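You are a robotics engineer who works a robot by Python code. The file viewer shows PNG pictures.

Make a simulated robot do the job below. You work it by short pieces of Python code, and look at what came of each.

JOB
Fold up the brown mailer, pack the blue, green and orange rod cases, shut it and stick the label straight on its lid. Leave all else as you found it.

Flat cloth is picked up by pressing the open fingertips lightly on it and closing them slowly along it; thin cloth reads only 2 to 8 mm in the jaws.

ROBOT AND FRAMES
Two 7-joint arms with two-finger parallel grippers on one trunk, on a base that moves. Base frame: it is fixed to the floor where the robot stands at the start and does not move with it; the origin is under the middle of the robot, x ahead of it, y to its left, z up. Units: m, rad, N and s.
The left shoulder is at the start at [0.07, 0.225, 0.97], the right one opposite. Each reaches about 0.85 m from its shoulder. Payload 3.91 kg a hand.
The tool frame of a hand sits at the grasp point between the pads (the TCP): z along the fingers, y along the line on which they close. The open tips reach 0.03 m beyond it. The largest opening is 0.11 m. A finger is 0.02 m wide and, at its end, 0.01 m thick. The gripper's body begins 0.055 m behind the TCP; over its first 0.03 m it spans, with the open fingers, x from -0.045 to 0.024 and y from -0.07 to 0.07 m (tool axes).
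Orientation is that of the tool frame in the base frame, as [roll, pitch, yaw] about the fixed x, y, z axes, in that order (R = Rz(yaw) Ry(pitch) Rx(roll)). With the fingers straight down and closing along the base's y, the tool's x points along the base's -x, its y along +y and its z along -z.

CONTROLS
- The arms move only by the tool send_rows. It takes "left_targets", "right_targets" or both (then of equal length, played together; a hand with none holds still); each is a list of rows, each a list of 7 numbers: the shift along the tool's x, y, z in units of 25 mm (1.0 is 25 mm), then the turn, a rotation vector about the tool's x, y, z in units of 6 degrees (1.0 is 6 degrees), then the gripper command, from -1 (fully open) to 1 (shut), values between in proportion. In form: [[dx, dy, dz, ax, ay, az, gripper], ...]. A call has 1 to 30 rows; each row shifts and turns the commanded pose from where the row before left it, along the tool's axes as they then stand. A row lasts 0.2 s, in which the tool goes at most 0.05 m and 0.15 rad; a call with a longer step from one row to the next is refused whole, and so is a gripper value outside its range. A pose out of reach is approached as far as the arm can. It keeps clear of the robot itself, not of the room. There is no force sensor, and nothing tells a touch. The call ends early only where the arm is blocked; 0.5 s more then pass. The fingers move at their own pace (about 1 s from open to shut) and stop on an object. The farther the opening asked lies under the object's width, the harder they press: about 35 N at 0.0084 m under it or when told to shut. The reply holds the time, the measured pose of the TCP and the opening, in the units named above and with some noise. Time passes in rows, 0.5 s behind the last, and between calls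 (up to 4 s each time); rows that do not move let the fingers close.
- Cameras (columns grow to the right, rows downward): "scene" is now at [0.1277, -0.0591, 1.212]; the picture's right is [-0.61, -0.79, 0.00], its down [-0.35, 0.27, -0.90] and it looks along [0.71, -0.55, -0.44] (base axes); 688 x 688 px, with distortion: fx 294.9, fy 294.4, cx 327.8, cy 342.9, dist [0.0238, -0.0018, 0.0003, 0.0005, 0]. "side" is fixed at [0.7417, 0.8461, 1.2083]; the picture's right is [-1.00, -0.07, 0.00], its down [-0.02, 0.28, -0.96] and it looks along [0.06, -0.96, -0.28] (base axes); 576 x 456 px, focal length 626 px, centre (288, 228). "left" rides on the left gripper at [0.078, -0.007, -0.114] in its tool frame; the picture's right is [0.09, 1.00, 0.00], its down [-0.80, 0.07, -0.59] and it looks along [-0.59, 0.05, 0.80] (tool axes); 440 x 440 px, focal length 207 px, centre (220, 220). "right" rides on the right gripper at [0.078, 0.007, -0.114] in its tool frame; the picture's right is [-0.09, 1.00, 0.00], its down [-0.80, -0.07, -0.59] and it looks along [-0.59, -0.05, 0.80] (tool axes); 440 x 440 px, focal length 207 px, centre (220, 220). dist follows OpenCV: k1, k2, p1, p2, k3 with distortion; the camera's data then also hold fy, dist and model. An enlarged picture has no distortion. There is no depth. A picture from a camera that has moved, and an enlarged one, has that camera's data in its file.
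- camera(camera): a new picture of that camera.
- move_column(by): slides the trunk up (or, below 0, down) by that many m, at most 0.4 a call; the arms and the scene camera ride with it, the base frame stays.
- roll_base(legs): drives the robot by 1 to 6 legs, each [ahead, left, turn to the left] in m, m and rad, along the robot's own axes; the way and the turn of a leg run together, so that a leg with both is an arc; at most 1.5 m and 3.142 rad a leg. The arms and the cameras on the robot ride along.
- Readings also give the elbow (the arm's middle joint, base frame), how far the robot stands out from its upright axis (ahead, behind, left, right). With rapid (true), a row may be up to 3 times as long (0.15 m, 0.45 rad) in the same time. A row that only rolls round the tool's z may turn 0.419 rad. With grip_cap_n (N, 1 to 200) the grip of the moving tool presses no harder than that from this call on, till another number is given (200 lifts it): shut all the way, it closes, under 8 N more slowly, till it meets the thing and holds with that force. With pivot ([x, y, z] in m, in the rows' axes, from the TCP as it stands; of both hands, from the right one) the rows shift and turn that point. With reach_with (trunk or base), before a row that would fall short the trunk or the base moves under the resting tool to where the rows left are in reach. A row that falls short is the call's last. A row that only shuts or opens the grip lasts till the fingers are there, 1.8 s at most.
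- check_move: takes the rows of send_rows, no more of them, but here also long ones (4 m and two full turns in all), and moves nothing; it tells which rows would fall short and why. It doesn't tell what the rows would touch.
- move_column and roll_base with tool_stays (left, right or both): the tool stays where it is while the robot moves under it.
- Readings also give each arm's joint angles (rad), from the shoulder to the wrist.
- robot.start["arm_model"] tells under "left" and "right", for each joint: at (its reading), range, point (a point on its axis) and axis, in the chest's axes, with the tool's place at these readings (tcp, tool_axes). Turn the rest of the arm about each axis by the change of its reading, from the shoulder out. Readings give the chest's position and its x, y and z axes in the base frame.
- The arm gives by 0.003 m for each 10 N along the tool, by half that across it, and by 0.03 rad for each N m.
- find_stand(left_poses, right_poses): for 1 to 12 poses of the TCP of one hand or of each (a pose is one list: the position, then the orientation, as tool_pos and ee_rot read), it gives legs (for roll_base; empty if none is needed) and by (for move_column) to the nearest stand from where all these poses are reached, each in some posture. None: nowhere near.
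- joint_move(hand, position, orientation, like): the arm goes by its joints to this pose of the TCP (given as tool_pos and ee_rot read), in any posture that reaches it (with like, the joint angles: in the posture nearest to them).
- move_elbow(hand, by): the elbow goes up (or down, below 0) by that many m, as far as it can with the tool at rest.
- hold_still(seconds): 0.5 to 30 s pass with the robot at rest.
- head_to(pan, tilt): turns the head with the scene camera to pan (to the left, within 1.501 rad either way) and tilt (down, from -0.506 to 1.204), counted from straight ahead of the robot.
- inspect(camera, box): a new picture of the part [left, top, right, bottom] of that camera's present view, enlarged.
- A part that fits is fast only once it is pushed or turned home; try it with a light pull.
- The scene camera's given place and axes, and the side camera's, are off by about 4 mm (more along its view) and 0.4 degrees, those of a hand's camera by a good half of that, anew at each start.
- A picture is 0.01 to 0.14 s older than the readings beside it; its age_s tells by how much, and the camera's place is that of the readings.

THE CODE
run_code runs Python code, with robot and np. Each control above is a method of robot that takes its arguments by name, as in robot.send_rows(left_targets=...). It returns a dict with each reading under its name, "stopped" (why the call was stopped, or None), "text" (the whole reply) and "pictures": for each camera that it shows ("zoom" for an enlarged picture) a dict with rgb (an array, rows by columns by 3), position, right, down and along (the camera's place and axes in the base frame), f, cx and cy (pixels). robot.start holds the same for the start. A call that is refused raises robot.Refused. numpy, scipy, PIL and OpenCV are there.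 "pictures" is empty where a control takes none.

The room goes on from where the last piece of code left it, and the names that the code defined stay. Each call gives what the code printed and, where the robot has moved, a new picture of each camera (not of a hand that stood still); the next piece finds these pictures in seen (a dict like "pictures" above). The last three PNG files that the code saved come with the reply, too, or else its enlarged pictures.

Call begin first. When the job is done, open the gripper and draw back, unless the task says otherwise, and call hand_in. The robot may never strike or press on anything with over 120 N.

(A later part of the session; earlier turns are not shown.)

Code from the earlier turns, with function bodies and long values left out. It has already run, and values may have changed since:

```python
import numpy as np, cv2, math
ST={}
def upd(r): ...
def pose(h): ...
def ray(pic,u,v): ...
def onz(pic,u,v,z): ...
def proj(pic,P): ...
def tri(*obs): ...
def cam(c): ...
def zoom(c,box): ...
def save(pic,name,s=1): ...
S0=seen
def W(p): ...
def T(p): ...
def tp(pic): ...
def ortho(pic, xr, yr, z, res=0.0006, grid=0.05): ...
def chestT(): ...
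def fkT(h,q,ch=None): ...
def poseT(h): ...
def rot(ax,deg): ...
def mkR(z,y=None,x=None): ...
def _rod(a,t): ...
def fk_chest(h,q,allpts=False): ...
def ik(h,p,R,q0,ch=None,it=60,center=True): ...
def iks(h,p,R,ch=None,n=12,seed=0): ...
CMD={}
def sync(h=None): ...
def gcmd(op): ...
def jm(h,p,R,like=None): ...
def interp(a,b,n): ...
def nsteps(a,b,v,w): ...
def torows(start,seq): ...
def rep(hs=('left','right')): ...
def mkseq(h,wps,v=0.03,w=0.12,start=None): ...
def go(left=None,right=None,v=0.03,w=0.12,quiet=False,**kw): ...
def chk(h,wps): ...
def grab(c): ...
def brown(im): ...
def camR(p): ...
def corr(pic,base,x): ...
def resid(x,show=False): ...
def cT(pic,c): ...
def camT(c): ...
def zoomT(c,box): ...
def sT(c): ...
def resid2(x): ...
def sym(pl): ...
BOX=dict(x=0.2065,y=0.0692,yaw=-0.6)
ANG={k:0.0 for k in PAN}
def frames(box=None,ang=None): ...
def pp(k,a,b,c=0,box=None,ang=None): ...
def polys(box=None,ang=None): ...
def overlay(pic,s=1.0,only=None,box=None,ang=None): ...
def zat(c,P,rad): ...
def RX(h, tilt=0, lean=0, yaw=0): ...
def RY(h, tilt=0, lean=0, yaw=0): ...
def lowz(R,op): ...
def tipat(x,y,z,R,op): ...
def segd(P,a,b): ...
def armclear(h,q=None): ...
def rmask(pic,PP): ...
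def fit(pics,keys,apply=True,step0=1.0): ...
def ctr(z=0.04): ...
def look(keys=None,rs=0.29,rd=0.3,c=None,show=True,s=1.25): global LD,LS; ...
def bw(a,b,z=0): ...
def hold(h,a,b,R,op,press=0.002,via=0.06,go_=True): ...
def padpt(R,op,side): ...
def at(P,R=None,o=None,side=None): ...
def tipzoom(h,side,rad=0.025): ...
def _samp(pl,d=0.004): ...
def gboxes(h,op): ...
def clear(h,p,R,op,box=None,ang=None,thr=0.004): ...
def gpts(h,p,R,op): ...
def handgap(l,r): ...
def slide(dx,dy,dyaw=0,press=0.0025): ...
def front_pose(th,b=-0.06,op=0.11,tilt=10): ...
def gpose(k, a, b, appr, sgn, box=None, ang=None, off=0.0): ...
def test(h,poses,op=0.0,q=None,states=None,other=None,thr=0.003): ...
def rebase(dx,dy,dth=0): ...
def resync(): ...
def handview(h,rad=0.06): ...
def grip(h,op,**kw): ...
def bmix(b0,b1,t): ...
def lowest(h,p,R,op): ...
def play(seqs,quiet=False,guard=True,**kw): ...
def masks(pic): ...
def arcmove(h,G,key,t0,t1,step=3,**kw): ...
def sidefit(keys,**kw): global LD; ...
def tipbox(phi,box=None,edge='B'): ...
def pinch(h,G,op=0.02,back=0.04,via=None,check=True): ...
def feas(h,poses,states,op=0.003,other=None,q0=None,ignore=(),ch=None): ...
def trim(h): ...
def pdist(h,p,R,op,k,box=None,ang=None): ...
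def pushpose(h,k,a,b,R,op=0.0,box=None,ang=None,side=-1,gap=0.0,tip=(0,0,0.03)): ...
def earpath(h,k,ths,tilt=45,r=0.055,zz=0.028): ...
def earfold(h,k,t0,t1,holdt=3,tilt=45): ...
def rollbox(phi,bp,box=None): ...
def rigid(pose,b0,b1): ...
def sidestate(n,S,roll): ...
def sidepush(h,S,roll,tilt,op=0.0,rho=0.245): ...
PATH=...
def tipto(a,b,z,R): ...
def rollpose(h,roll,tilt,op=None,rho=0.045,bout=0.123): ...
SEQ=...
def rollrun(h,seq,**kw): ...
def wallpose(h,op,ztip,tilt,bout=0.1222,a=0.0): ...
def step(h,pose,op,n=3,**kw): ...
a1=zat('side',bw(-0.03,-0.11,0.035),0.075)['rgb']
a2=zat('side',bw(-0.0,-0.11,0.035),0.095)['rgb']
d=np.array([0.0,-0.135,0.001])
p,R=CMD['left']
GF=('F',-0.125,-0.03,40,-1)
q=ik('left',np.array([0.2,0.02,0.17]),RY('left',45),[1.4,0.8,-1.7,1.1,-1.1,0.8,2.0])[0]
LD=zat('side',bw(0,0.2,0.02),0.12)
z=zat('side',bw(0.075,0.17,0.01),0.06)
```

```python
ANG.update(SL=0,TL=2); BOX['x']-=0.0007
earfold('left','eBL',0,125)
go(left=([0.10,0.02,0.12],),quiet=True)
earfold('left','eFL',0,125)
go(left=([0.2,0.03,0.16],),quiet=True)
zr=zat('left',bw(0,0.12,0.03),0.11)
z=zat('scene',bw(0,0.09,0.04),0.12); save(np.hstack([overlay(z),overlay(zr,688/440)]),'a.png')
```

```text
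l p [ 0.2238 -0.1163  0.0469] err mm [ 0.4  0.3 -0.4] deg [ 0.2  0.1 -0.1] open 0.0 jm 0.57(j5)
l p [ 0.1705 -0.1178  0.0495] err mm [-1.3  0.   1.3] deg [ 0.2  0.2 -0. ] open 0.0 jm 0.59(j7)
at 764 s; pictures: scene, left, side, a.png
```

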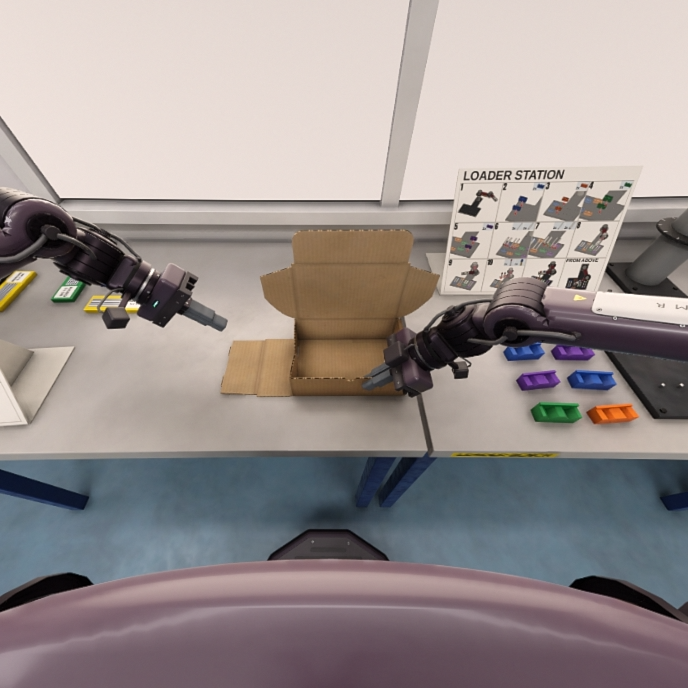

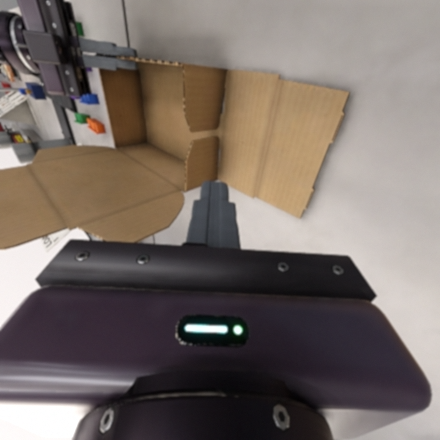

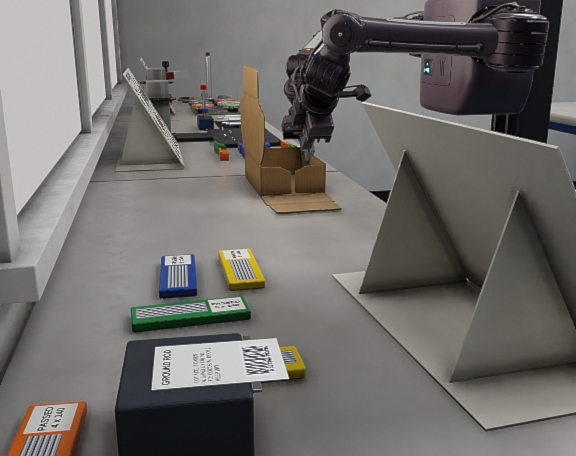

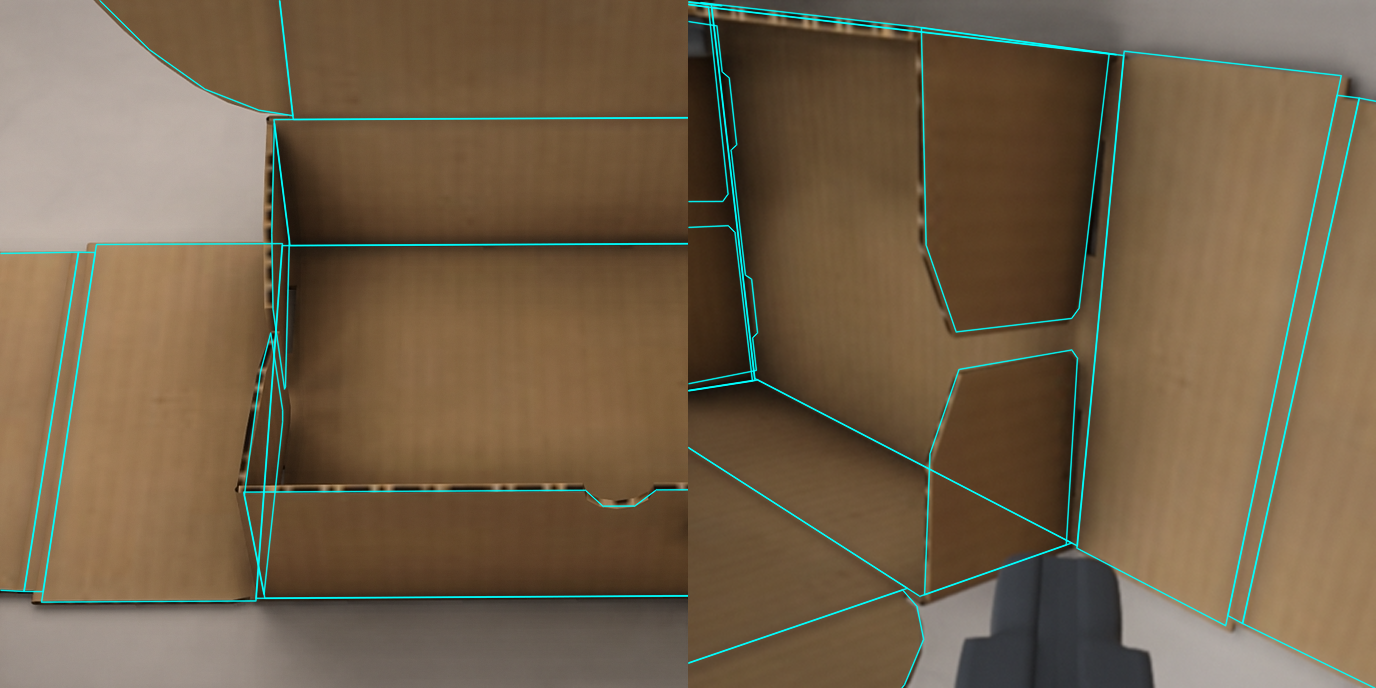

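```python
BOX['y']+=0.0012
Rp=rot('z',BOX['yaw'])@RY('left',50)
go(left=[([0.2,0.09,0.15],Rp),(tipto(0,0.315,0.05,Rp),)],quiet=True); trim('left'); print('clear',armclear('left'))
PR0=CMD['right']; B0=dict(BOX)
go(right=[rigid(PR0,B0,rollbox(f,-0.122,B0)) for f in(2,5,8)],v=0.004)
go(left=(tipto(0,0.298,0.0105,Rp),),v=0.01); print('clear',armclear('left'))
bt=rollbox(8,-0.122,B0)
z=zat('side',bw(0,0.2,0.04),0.13); zr=zat('left',bw(0,0.25,0.03),0.07)
save(np.hstack([overlay(z,1,box=bt),overlay(zr,456/440,box=bt)]),'a.png')
```

```text
clear 0.08993126301513779
r p [ 0.1226 -0.2926  0.0818] err mm [0.6 0.9 0.5] deg [-0.2 -0.1  0.2] open 0.0031 jm 0.45(j3)
l p [0.1954 0.0887 0.0285] err mm [-1.  -0.5 -1.3] deg [ 0.2  0.1 -0.1] open 0.0 jm 0.44(j5)
clear 0.09938368626219671
at 769 s; pictures: scene, right, left, side, a.png
```

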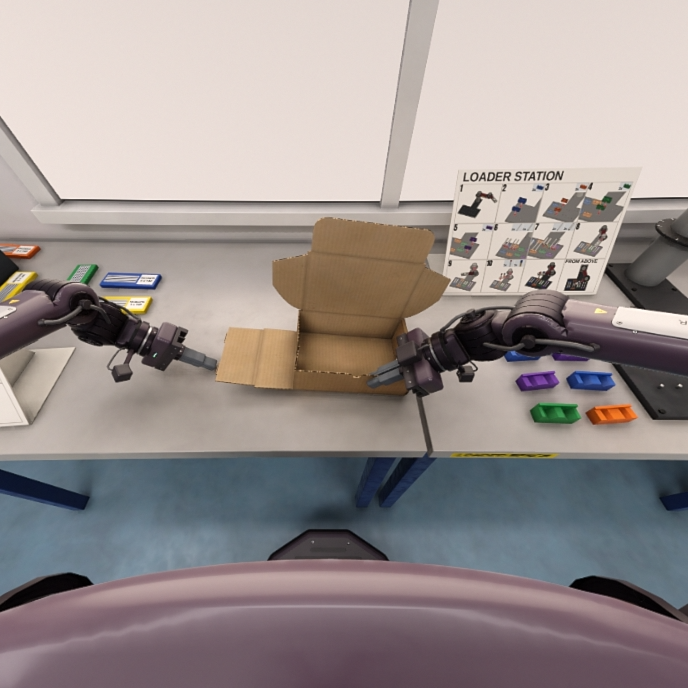

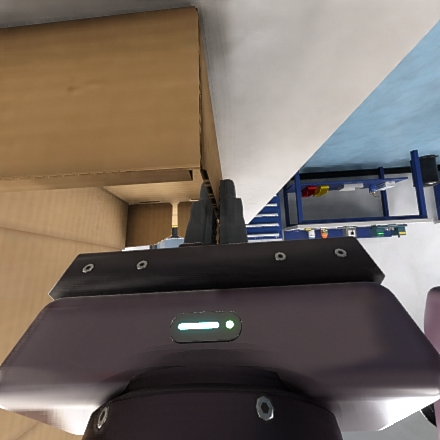

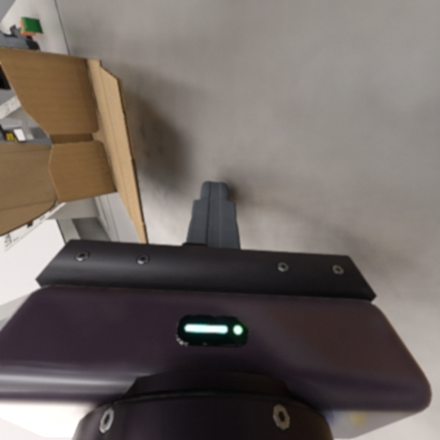

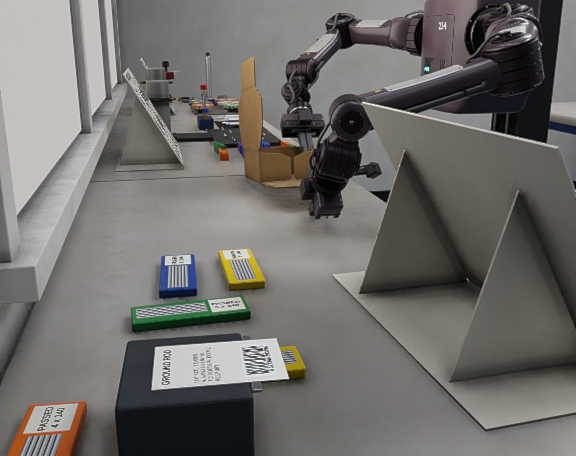

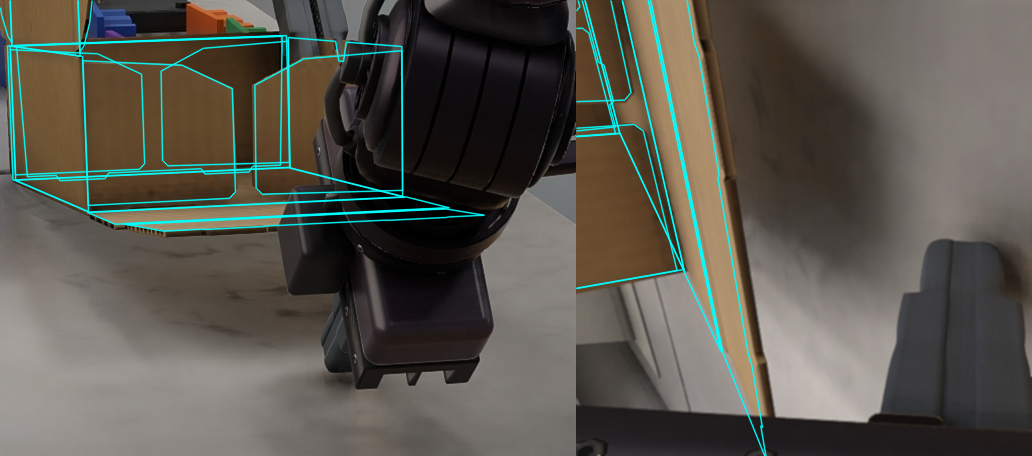

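```python
go(left=(tipto(0,0.252,0.0115,Rp),),v=0.008,quiet=True)
go(right=[rigid(PR0,B0,rollbox(f,-0.122,B0)) for f in(5,2,0)],v=0.003,quiet=True)
go(right=(PR0[0]+[0,0,-0.001],),quiet=True)
wp=[sidepush('left',S,ro,ti)[0] for S,ro,ti in PATH[1:7]]
go(left=wp,v=0.005); rep(['right'])
ANG.update(SL=73,TL=9,IL=9)
z=zat('scene',bw(0,0.10,0.06),0.15); zd=zat('side',bw(0,0.12,0.08),0.16)
save(np.hstack([cv2.resize(z['rgb'],(456,456)),zd['rgb']]),'a.png',1.2)
```

```text
l p [ 0.1967 -0.0608  0.1373] err mm [-1.  -1.2  0.1] deg [0.3 0.1 0.1] open 0.0 jm 0.46(j5)
r p [ 0.123  -0.2841  0.0717] err mm [ 1.  -1.2  0.6] deg [ 0.2  0.1 -0.2] open 0.0031 jm 0.46(j3)
at 780 s; pictures: scene, right, left, side, a.png
```

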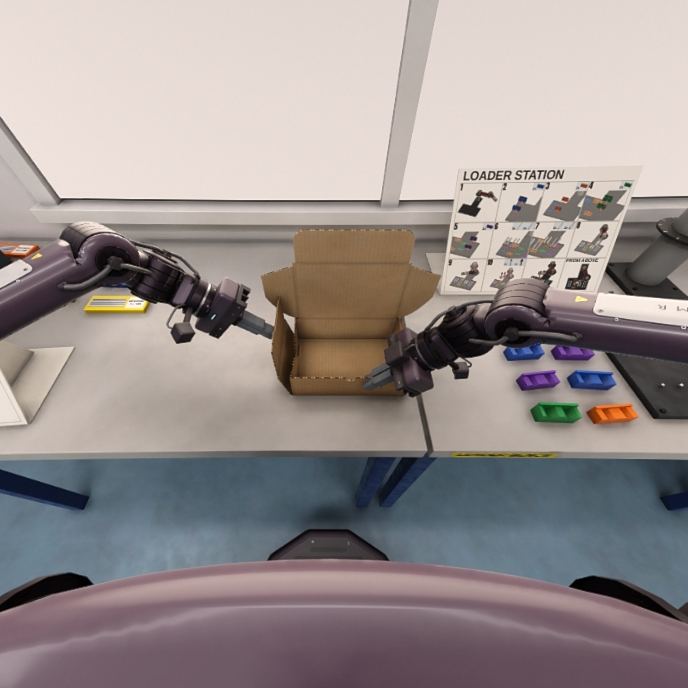

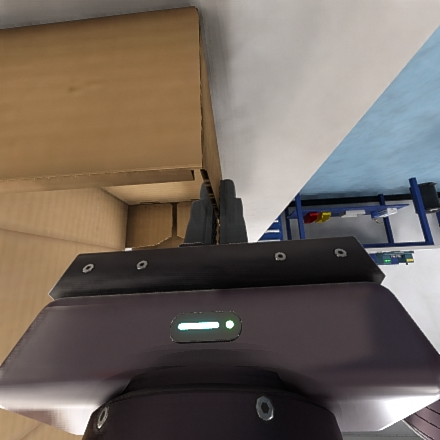

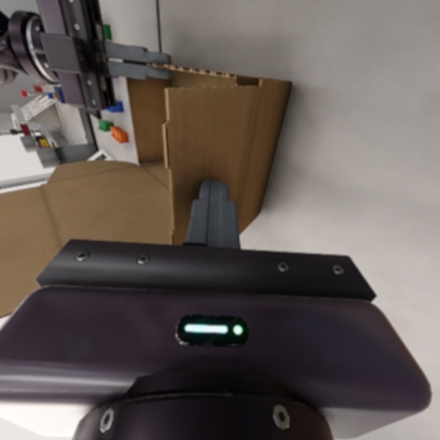

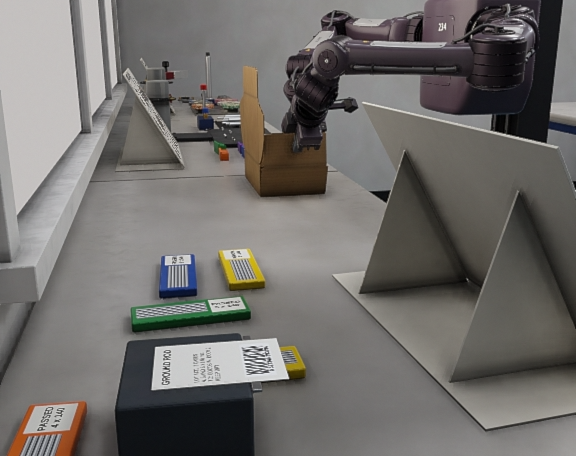

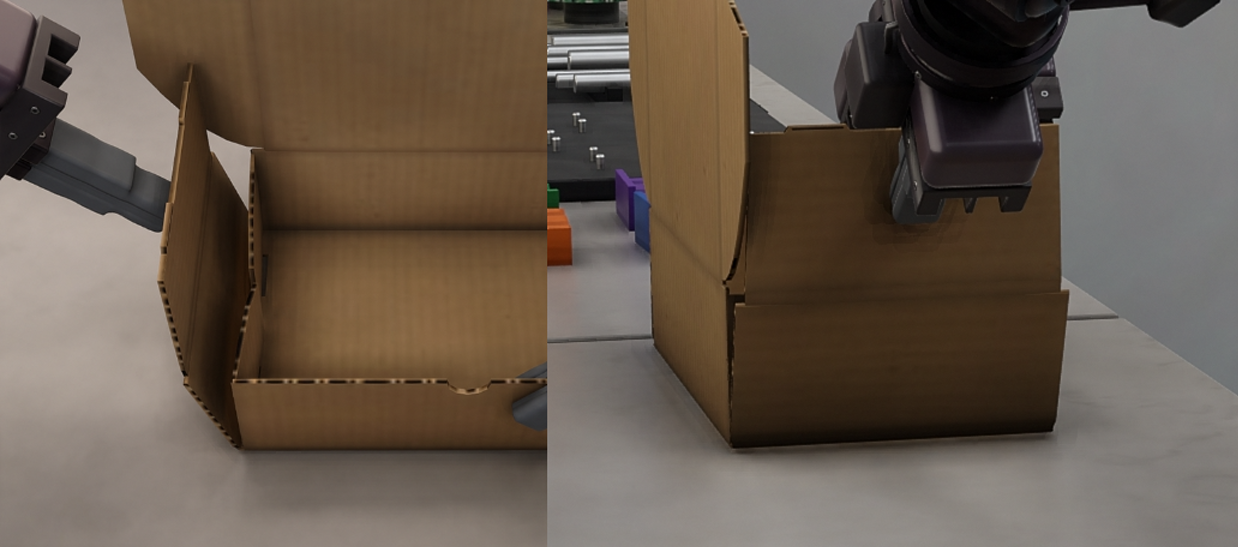

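```python
wp=[sidepush('left',S,ro,ti)[0] for S,ro,ti in PATH[7:11]]
go(left=wp,v=0.004,w=0.04); rep(['right'])
rollrun('left',SEQ[:9],grip_cap_n=30)
z1=zat('scene',bw(0,0.09,0.06),0.12)
rollrun('left',SEQ[9:15]); rep(['right'])
ANG.update(SL=90,TL=80,IL=68,eBL=90,eFL=90)
z=zat('scene',bw(0,0.09,0.06),0.12)
save(np.hstack([z1['rgb'],z['rgb']]),'a.png',0.9)
```

```text
l p [ 0.1979 -0.1332  0.1263] err mm [-0.3 -0.7 -0.1] deg [0. 0. 0.] open 0.0 jm 0.29(j5)
r p [ 0.1228 -0.2858  0.072 ] err mm [ 0.9 -2.8  0.9] deg [-0.1  0.2 -0.3] open 0.0031 jm 0.46(j3)
l p [ 0.1989 -0.1194  0.0971] err mm [ 0.8 -1.4 -0.5] deg [-0.1  0.2 -0. ] open 0.0726 jm 0.28(j5)
l p [ 0.198  -0.1255  0.0706] err mm [-0.2 -0.9  1.7] deg [-0.2 -0.1 -0.1] open 0.0349 jm 0.17(j5)
r p [ 0.122  -0.2836  0.071 ] err mm [ 0.  -0.7 -0.1] deg [ 0.2  0.1 -0. ] open 0.0031 jm 0.45(j3)
at 799 s; pictures: scene, left, side, a.png
```

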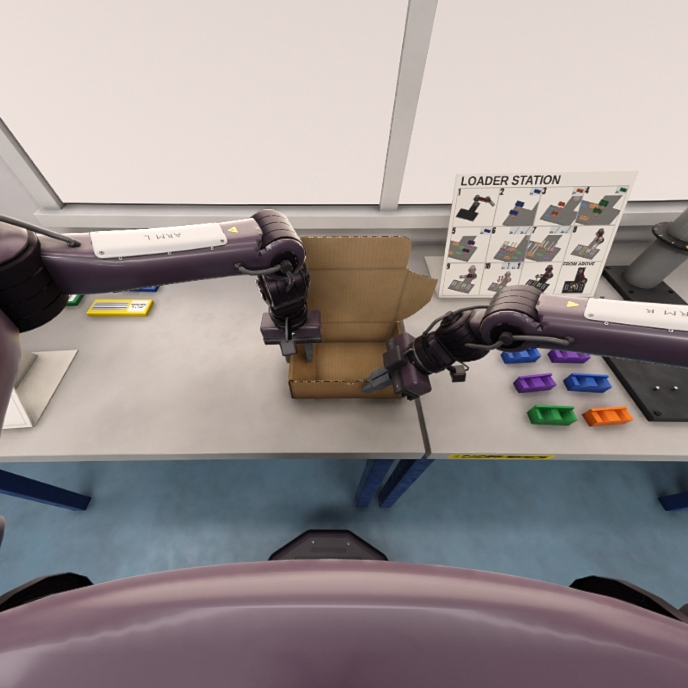

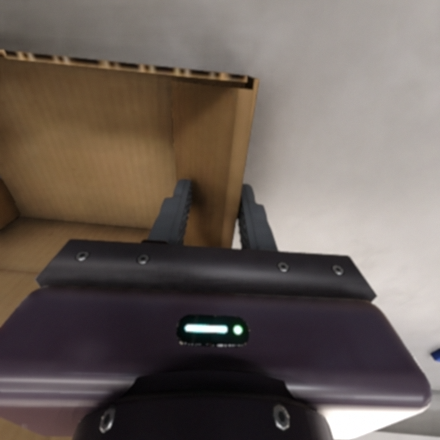

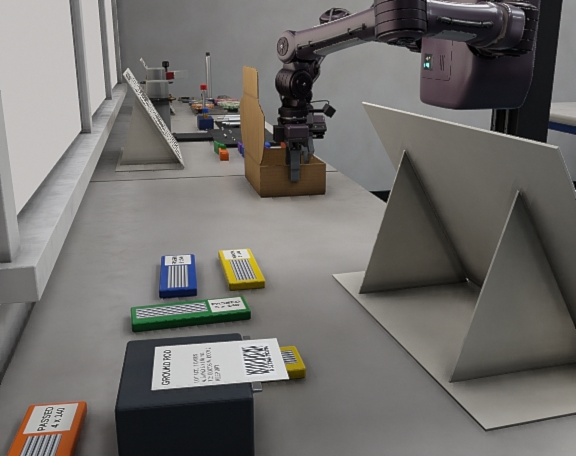

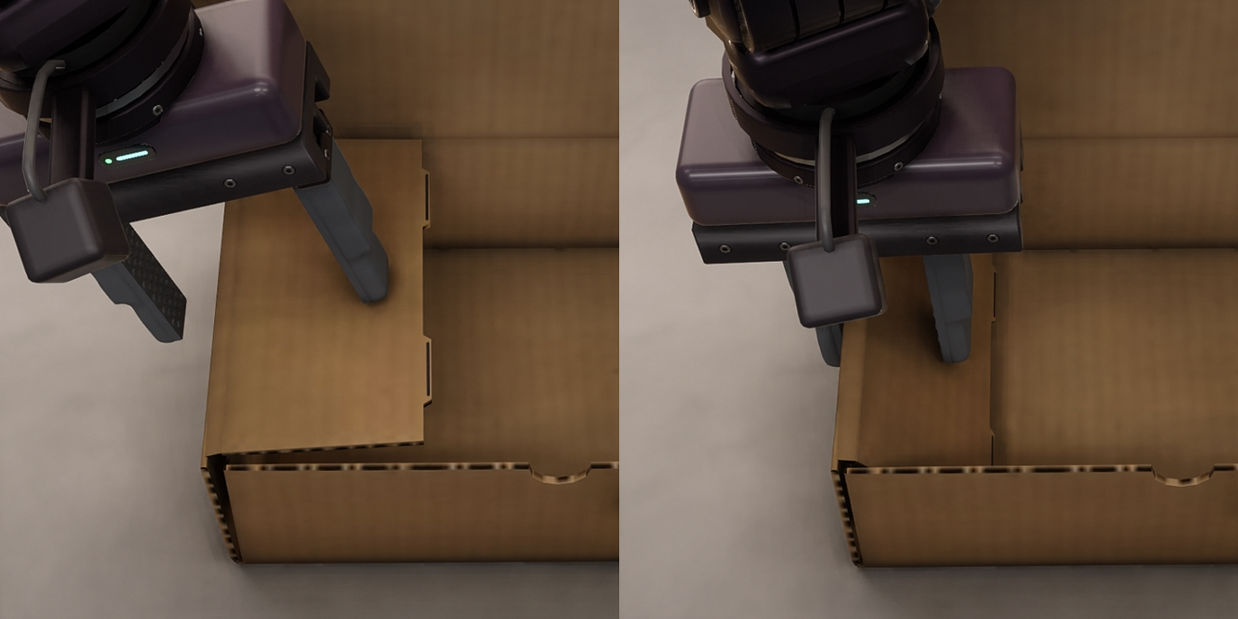

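```python
step('left',wallpose('left',0.034,0.030,0),0.034,grip_cap_n=35)
step('left',wallpose('left',0.034,0.013,-3),0.034,n=8)
for op,ti,zt in((0.030,-3,0.0135),(0.026,-3,0.014),(0.022,-2.5,0.0145),(0.018,-1.5,0.015),(0.014,-0.5,0.0155)):
    step('left',wallpose('left',op+0.002,zt,ti),op)
step('left',wallpose('left',0.013,0.0155,-0.5),0.010)
step('left',wallpose('left',0.010,0.0155,0),0.006); robot.hold_still(seconds=1)
z=zat('scene',bw(0,0.10,0.04),0.09)['rgb']; zr=zat('left',bw(-0.04,0.11,0.04),0.05)['rgb']
save(np.hstack([z,cv2.resize(zr,(688,688))]),'a.png',0.8)
```

```text
l p [ 0.1994 -0.1285  0.0592] err mm [ 1.2 -1.9 -0.8] deg [ 0.1  0.  -0.1] open 0.0345 jm 0.19(j5)
l p [ 0.1977 -0.1269  0.0434] err mm [-0.5 -2.   1.2] deg [-0.   0.2 -0.1] open 0.034 jm 0.18(j5)
l p [ 0.1977 -0.1269  0.0429] err mm [-0.5 -3.   0.2] deg [-0.5 -0.1  0. ] open 0.0316 jm 0.19(j5)
l p [ 0.1973 -0.1253  0.0434] err mm [-0.8 -3.4  0.1] deg [-1.1 -0.1 -0. ] open 0.0281 jm 0.19(j5)
l p [ 0.198  -0.1239  0.0455] err mm [-0.1 -3.7  1.5] deg [-1.4 -0.2 -0. ] open 0.0246 jm 0.20(j5)
l p [ 0.1985 -0.1222  0.0438] err mm [ 0.4 -3.5 -0.9] deg [-0.7 -0.1  0.1] open 0.0208 jm 0.20(j5)
l p [ 0.1975 -0.1186  0.045 ] err mm [-0.6 -1.3 -0.4] deg [-0.5 -0.2  0.2] open 0.0162 jm 0.21(j5)
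l p [ 0.1986 -0.1177  0.045 ] err mm [ 0.5 -1.8 -0.4] deg [-0.4  0.1 -0.1] open 0.0118 jm 0.21(j5)
l p [ 0.1984 -0.116   0.0465] err mm [ 0.3 -1.4  1. ] deg [0.4 0.  0.1] open 0.009 jm 0.21(j5)
at 812 s; pictures: scene, left, side, a.png
```

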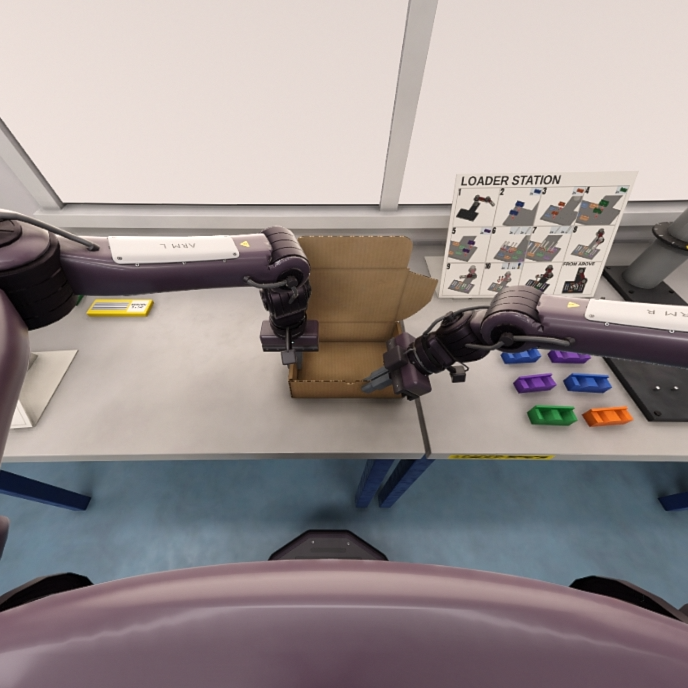

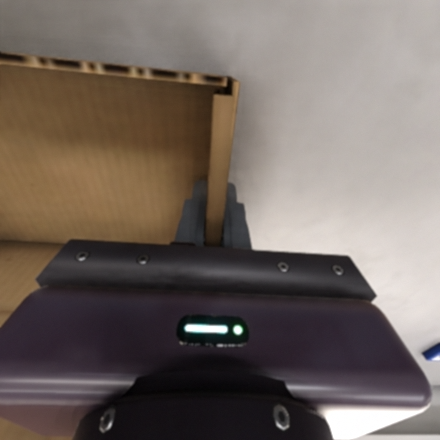

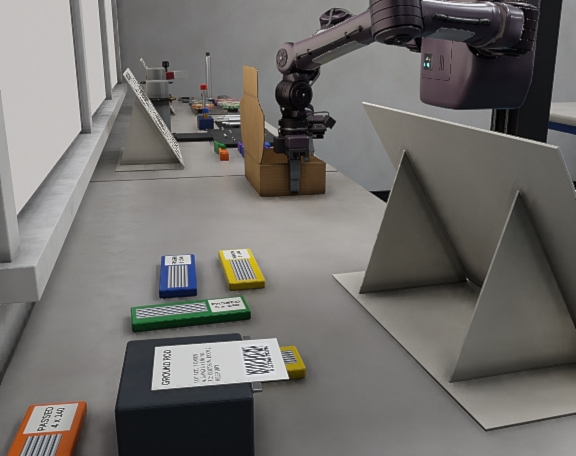

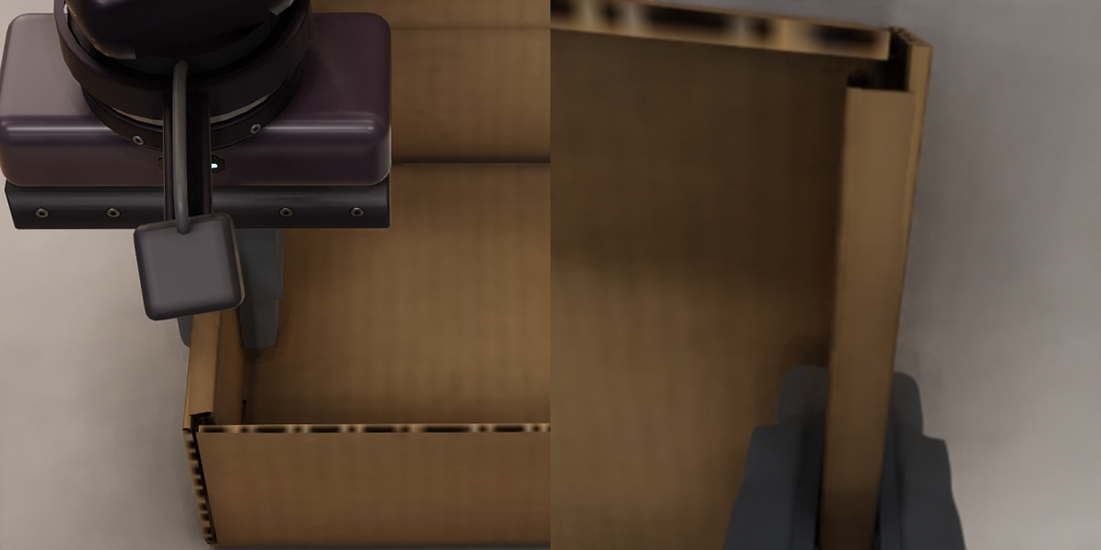

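```python
robot.hold_still(seconds=10)
step('left',CMD['left'],0.0105); step('left',CMD['left'],0.0145); step('left',CMD['left'],0.03); robot.hold_still(seconds=1)
ANG.update(SL=90,TL=90,IL=90)
z0=zat('scene',bw(0,0.10,0.04),0.09)['rgb']
go(left=(CMD['left'][0]+[0,0,0.085],),v=0.015,quiet=True); grip('left',0.0,quiet=True)
R=CMD['left'][1]
go(left=(tipto(0,0.115,0.083,R),),v=0.01,quiet=True)
for z in(0.077,0.074): go(left=(tipto(0,0.115,z,R),),v=0.002)
go(left=[(tipto(0,0.115,0.10,R),),(tipto(-0.03,0.26,0.18,R),RY('left',30))],quiet=True)
grip('right',0.03,quiet=True); p,R=CMD['right']; go(right=[(p-0.05*R[:,2],),([0.12,-0.40,0.18],RY('right',50))],quiet=True)
zr=zat('right',bw(0,0.11,0.02),0.09)['rgb']; z=zat('scene',bw(0,0,0.04),0.15)['rgb']
save(np.hstack([z,cv2.resize(zr,(688,688))]),'a.png')
```

```text
l p [ 0.1969 -0.1142  0.0463] err mm [-1.2  0.4  0.8] deg [0.1 0.1 0. ] open 0.0104 jm 0.21(j5)
l p [ 0.1972 -0.1139  0.0466] err mm [-0.9  0.7  1.1] deg [0.1 0.1 0.1] open 0.0143 jm 0.21(j5)
l p [ 0.1974 -0.1145  0.0461] err mm [-0.7  0.1  0.6] deg [0.3 0.1 0.1] open 0.0304 jm 0.21(j5)
l p [ 0.1974 -0.1179  0.1074] err mm [-0.7 -1.1  0.4] deg [0.2 0.2 0.1] open 0.0 jm 0.19(j7)
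l p [ 0.1974 -0.118   0.107 ] err mm [-0.8 -1.2  3. ] deg [0.2 0.1 0.1] open 0.0 jm 0.19(j7)
at 840 s; pictures: scene, right, left, side, a.png
```

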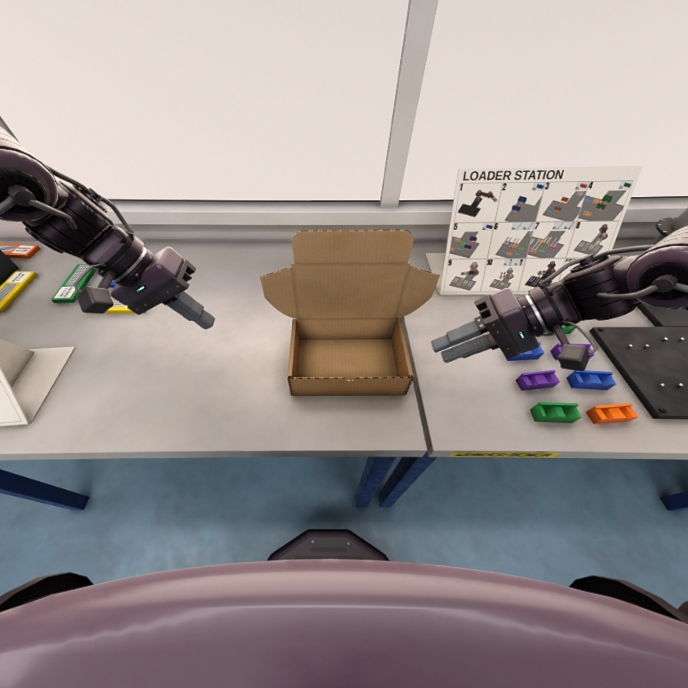

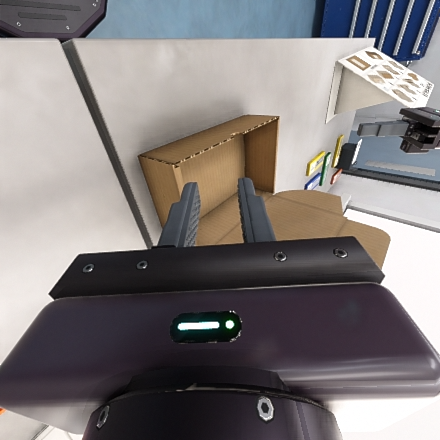

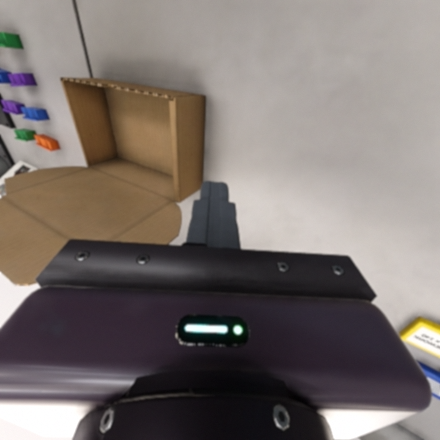

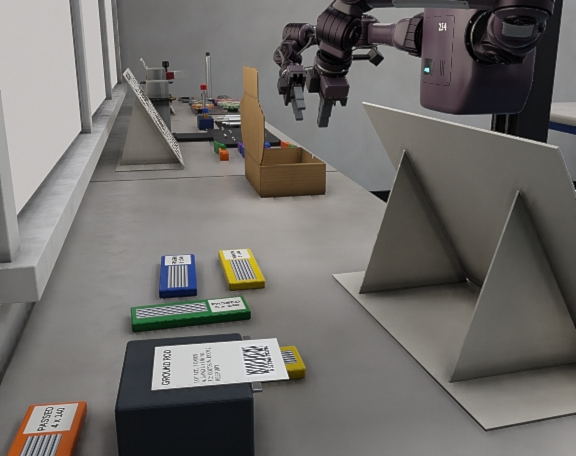

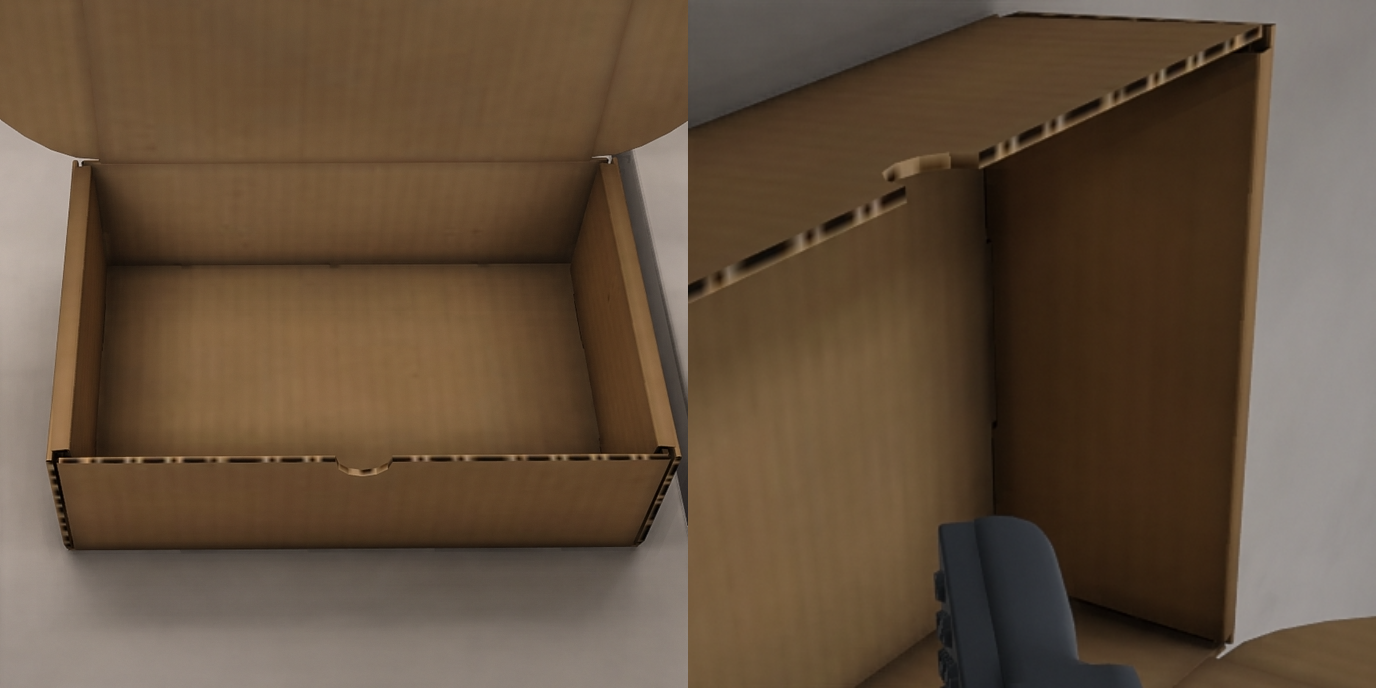

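```python
look(['x','y','yaw'],show=False,c=ctr(0.1))
go(left=([0.05,0.08,0.26],RY('left',20),0.11),right=([0.03,-0.46,0.26],RY('right',20),0.11),quiet=True)
r=upd(robot.move_column(by=0.2)); print(r['trunk travel left (down, up)'])
rebase(0,0.62)
r=upd(robot.head_to(pan=0.1,tilt=0.75))
z=zat('scene',[0.5,0.55,0],0.38); save(z,'a.png',1.5)
```

```text
fit {'x': 0.2003, 'y': -0.2336, 'yaw': 0.7} cost 3420
[-0.915, 0.025]
chest [-0.3084  0.4392  0.559 ]
at 851 s; pictures: scene, right, left, side, a.png
```

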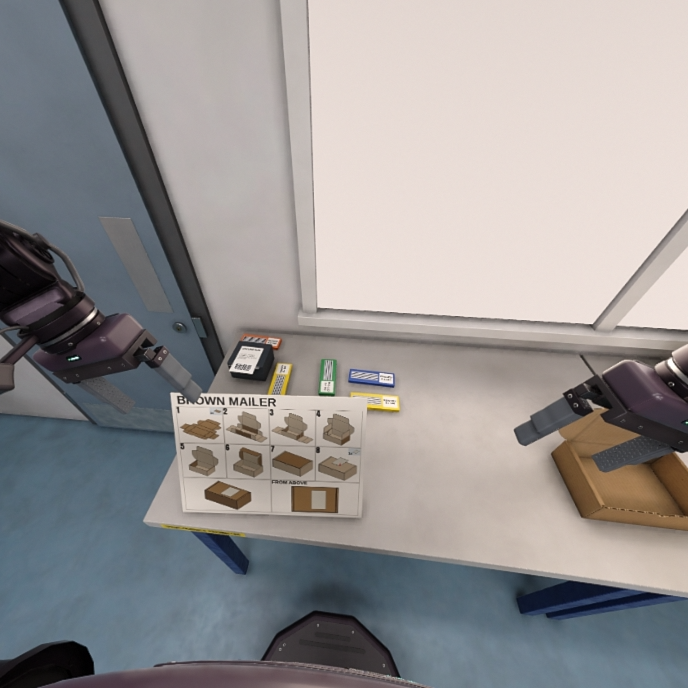

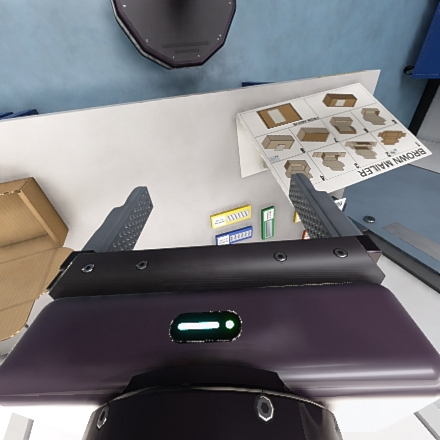

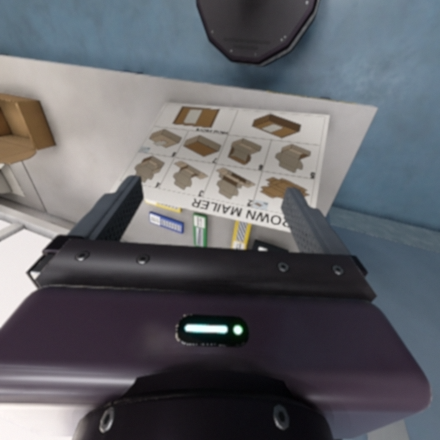

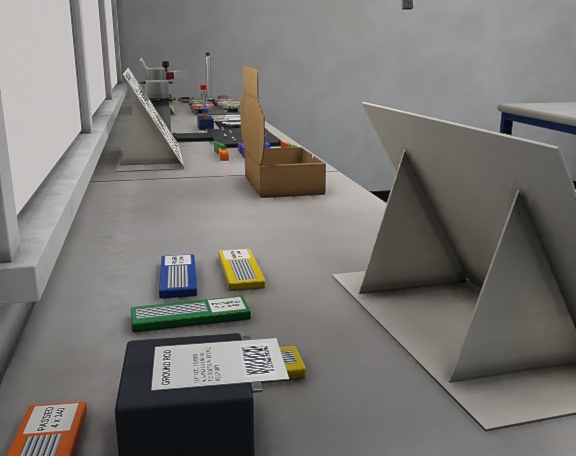

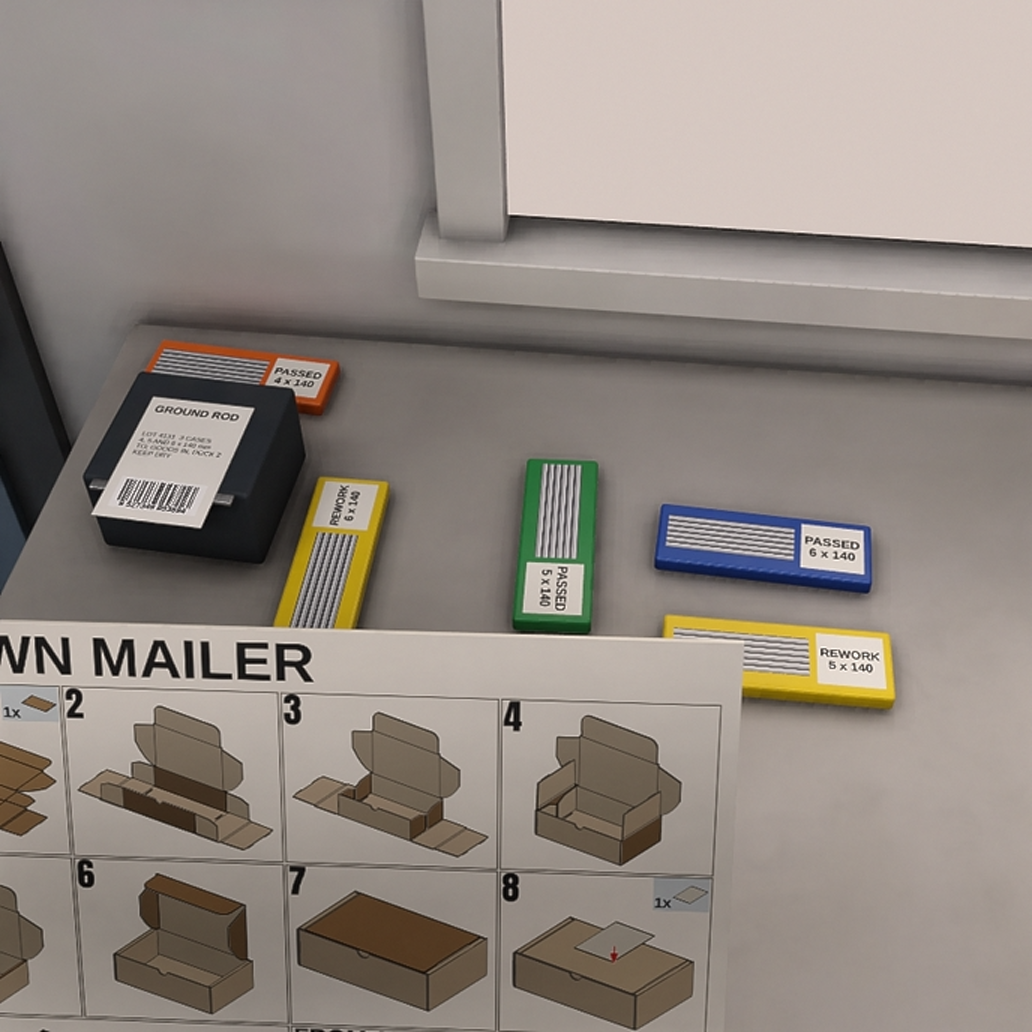

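```python
ZS=z; ZD=zoomT('side',[0,220,330,456]); save(ZD,'a.png',2)
save(ortho(ZS,(0.3,0.75),(0.25,0.92),0.018,res=0.0006),'b.png')
```

```text
at 851 s; pictures: a.png, b.png
```

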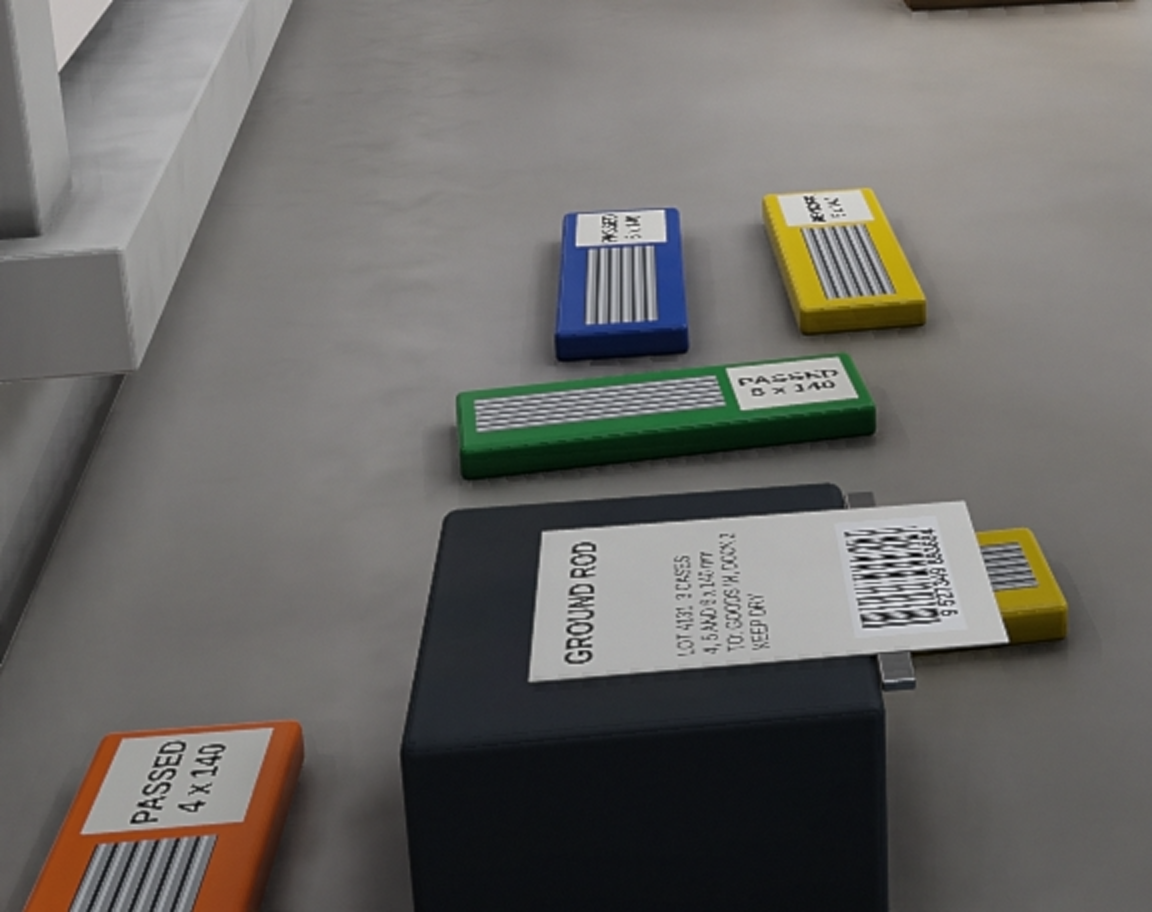

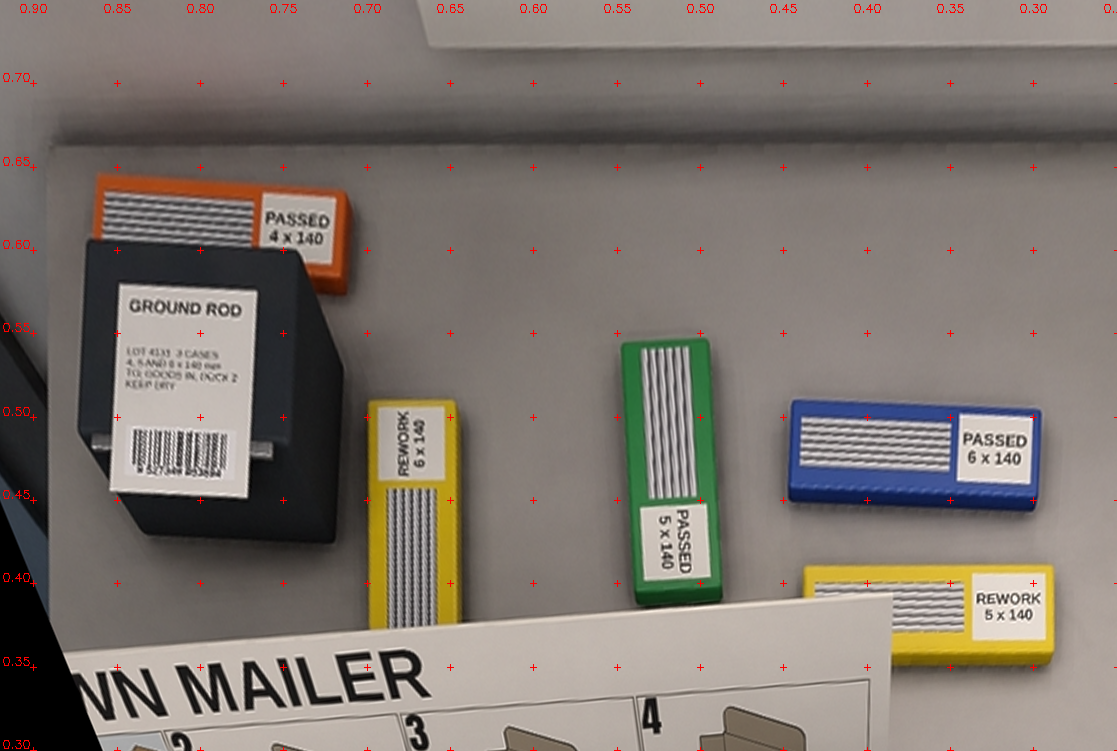

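```python
pts={'labBL':((153,398),(528,682)),'labBR':((256,406),(542,531)),'labFL':((92,514),(1009,641)),'labFR':((202,529),(966,501)),
'bluBL':((802,523),(575,247)),'bluBR':((865,529),(577,213)),'bluFL':((800,567),(667,242)),'bluFR':((865,574),(665,210)),
'orBL':((278,359),(80,835)),'orBR':((330,363),(122,738)),'orFR':((319,398),(274,728)),'silltop':((415,256),(123,250)),'sillbot':((419,297),(137,370)),
'prBR':((295,390),(445,512)),'prBL':((139,374),(402,752))}
TP={}
for k,(a,b) in pts.items():
    P,e=tri((ZS,a[0]/1.5,a[1]/1.5),(ZD,b[0]/2,b[1]/2)); TP[k]=P; print(k,P,e)
print('printer front',onz(ZD,838/2,485/2,TP['prBR'][2]),onz(ZD,884/2,708/2,TP['prBR'][2]))
print('table back',onz(ZS,141/1.5,323/1.5,0),onz(ZS,1000/1.5,381/1.5,0))
print('side cam',ZD['position'])
r=upd(robot.head_to(pan=1.1,tilt=0.6)); 
```

```text
labBL [0.5228 0.8188 0.0744] [0.0001, 0.0001]
labBR [0.5199 0.7418 0.0754] [0.0012, 0.0012]
labFL [0.4086 0.8239 0.0749] [0.0007, 0.0007]
labFR [0.4043 0.7472 0.0744] [0.0005, 0.0005]
bluBL [0.5058 0.3438 0.0134] [0.0006, 0.0006]
bluBR [0.504  0.299  0.0144] [0.0007, 0.0007]
bluFL [0.4649 0.346  0.0134] [0.0005, 0.0005]
bluFR [0.4633 0.301  0.0135] [0.0006, 0.0006]
orBL [0.6391 0.7645 0.0126] [0.0001, 0.0001]
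orBR [0.6364 0.7208 0.0139] [0.0006, 0.0006]
orFR [0.5968 0.7209 0.0122] [0.001, 0.001]
silltop [0.6366 0.6429 0.1295] [0.0013, 0.0013]
sillbot [0.6365 0.6424 0.0906] [0.0005, 0.0005]
prBR [0.5452 0.7193 0.0716] [0.0003, 0.0003]
prBL [0.5503 0.8389 0.0715] [0.0007, 0.0007]
printer front [0.4367 0.725  0.0716] [0.4418 0.8428 0.0716]
table back [0.6843 0.8971 0.    ] [0.6893 0.1781 0.    ]
side cam [0.5064 1.2882 0.3492]
at 853 s; pictures: scene, side
```

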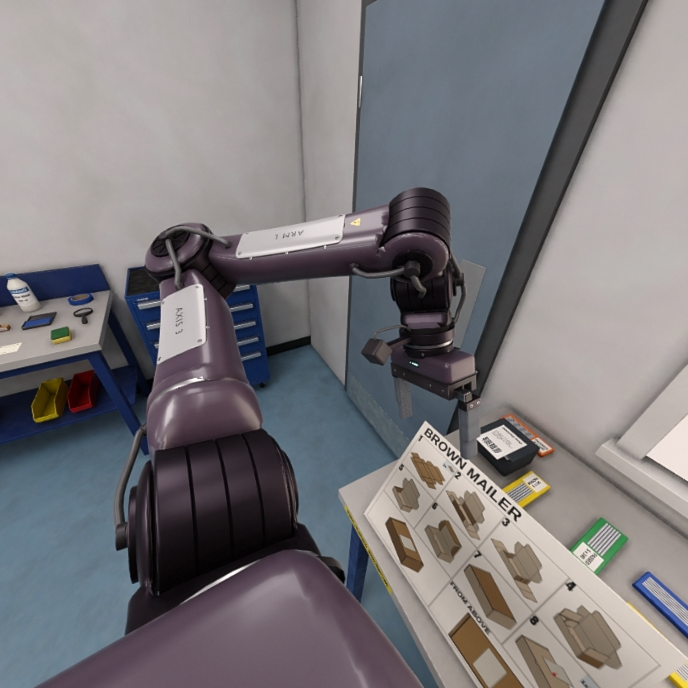

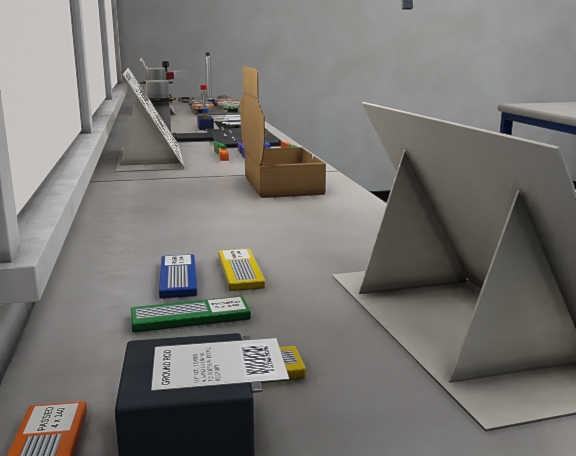

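```python
p0={k:cT(v,k) for k,v in robot.start['pictures'].items()}; p1={k:cT(v,k) for k,v in S0.items()}
print('plate corner',tri((p0['scene'],345,413),(p0['right'],150,234)))
P=tri((p0['scene'],345,413),(p0['right'],150,234))[0]; print('plate other end',onz(p0['right'],424,143,P[2]))
print('left leg foot',onz(p1['scene'],264,526,-0.86),onz(p0['right'],371,88,-0.86),'right leg',onz(p1['scene'],519,473,-0.86))
s=sT('scene'); print('room corner',onz(s,311,345,-0.86),'door foot',onz(s,346,388,-0.86),'cabinet',onz(s,266,388,-0.86),'bench leg',onz(s,145,456,-0.86))
r=upd(robot.head_to(pan=0.0,tilt=1.2)); s2=camT('scene')
save(ortho(s2,(-0.5,0.3),(0.0,0.9),-0.70,res=0.0015,grid=0.1),'a.png')
```

```text
plate corner (array([ 0.2485, -0.3387, -0.5447]), [0.0, 0.0])
plate other end [ 0.2383  0.8578 -0.5447]
left leg foot [ 0.0461  0.8586 -0.86  ] [ 0.0682  0.8398 -0.86  ] right leg [ 0.0562 -0.3219 -0.86  ]
room corner [ 0.6847  2.6871 -0.86  ] door foot [ 0.6927  2.012  -0.86  ] cabinet [ 0.1184  2.3004 -0.86  ] bench leg [-0.7366  2.0475 -0.86  ]
at 855 s; pictures: scene, side, a.png
```

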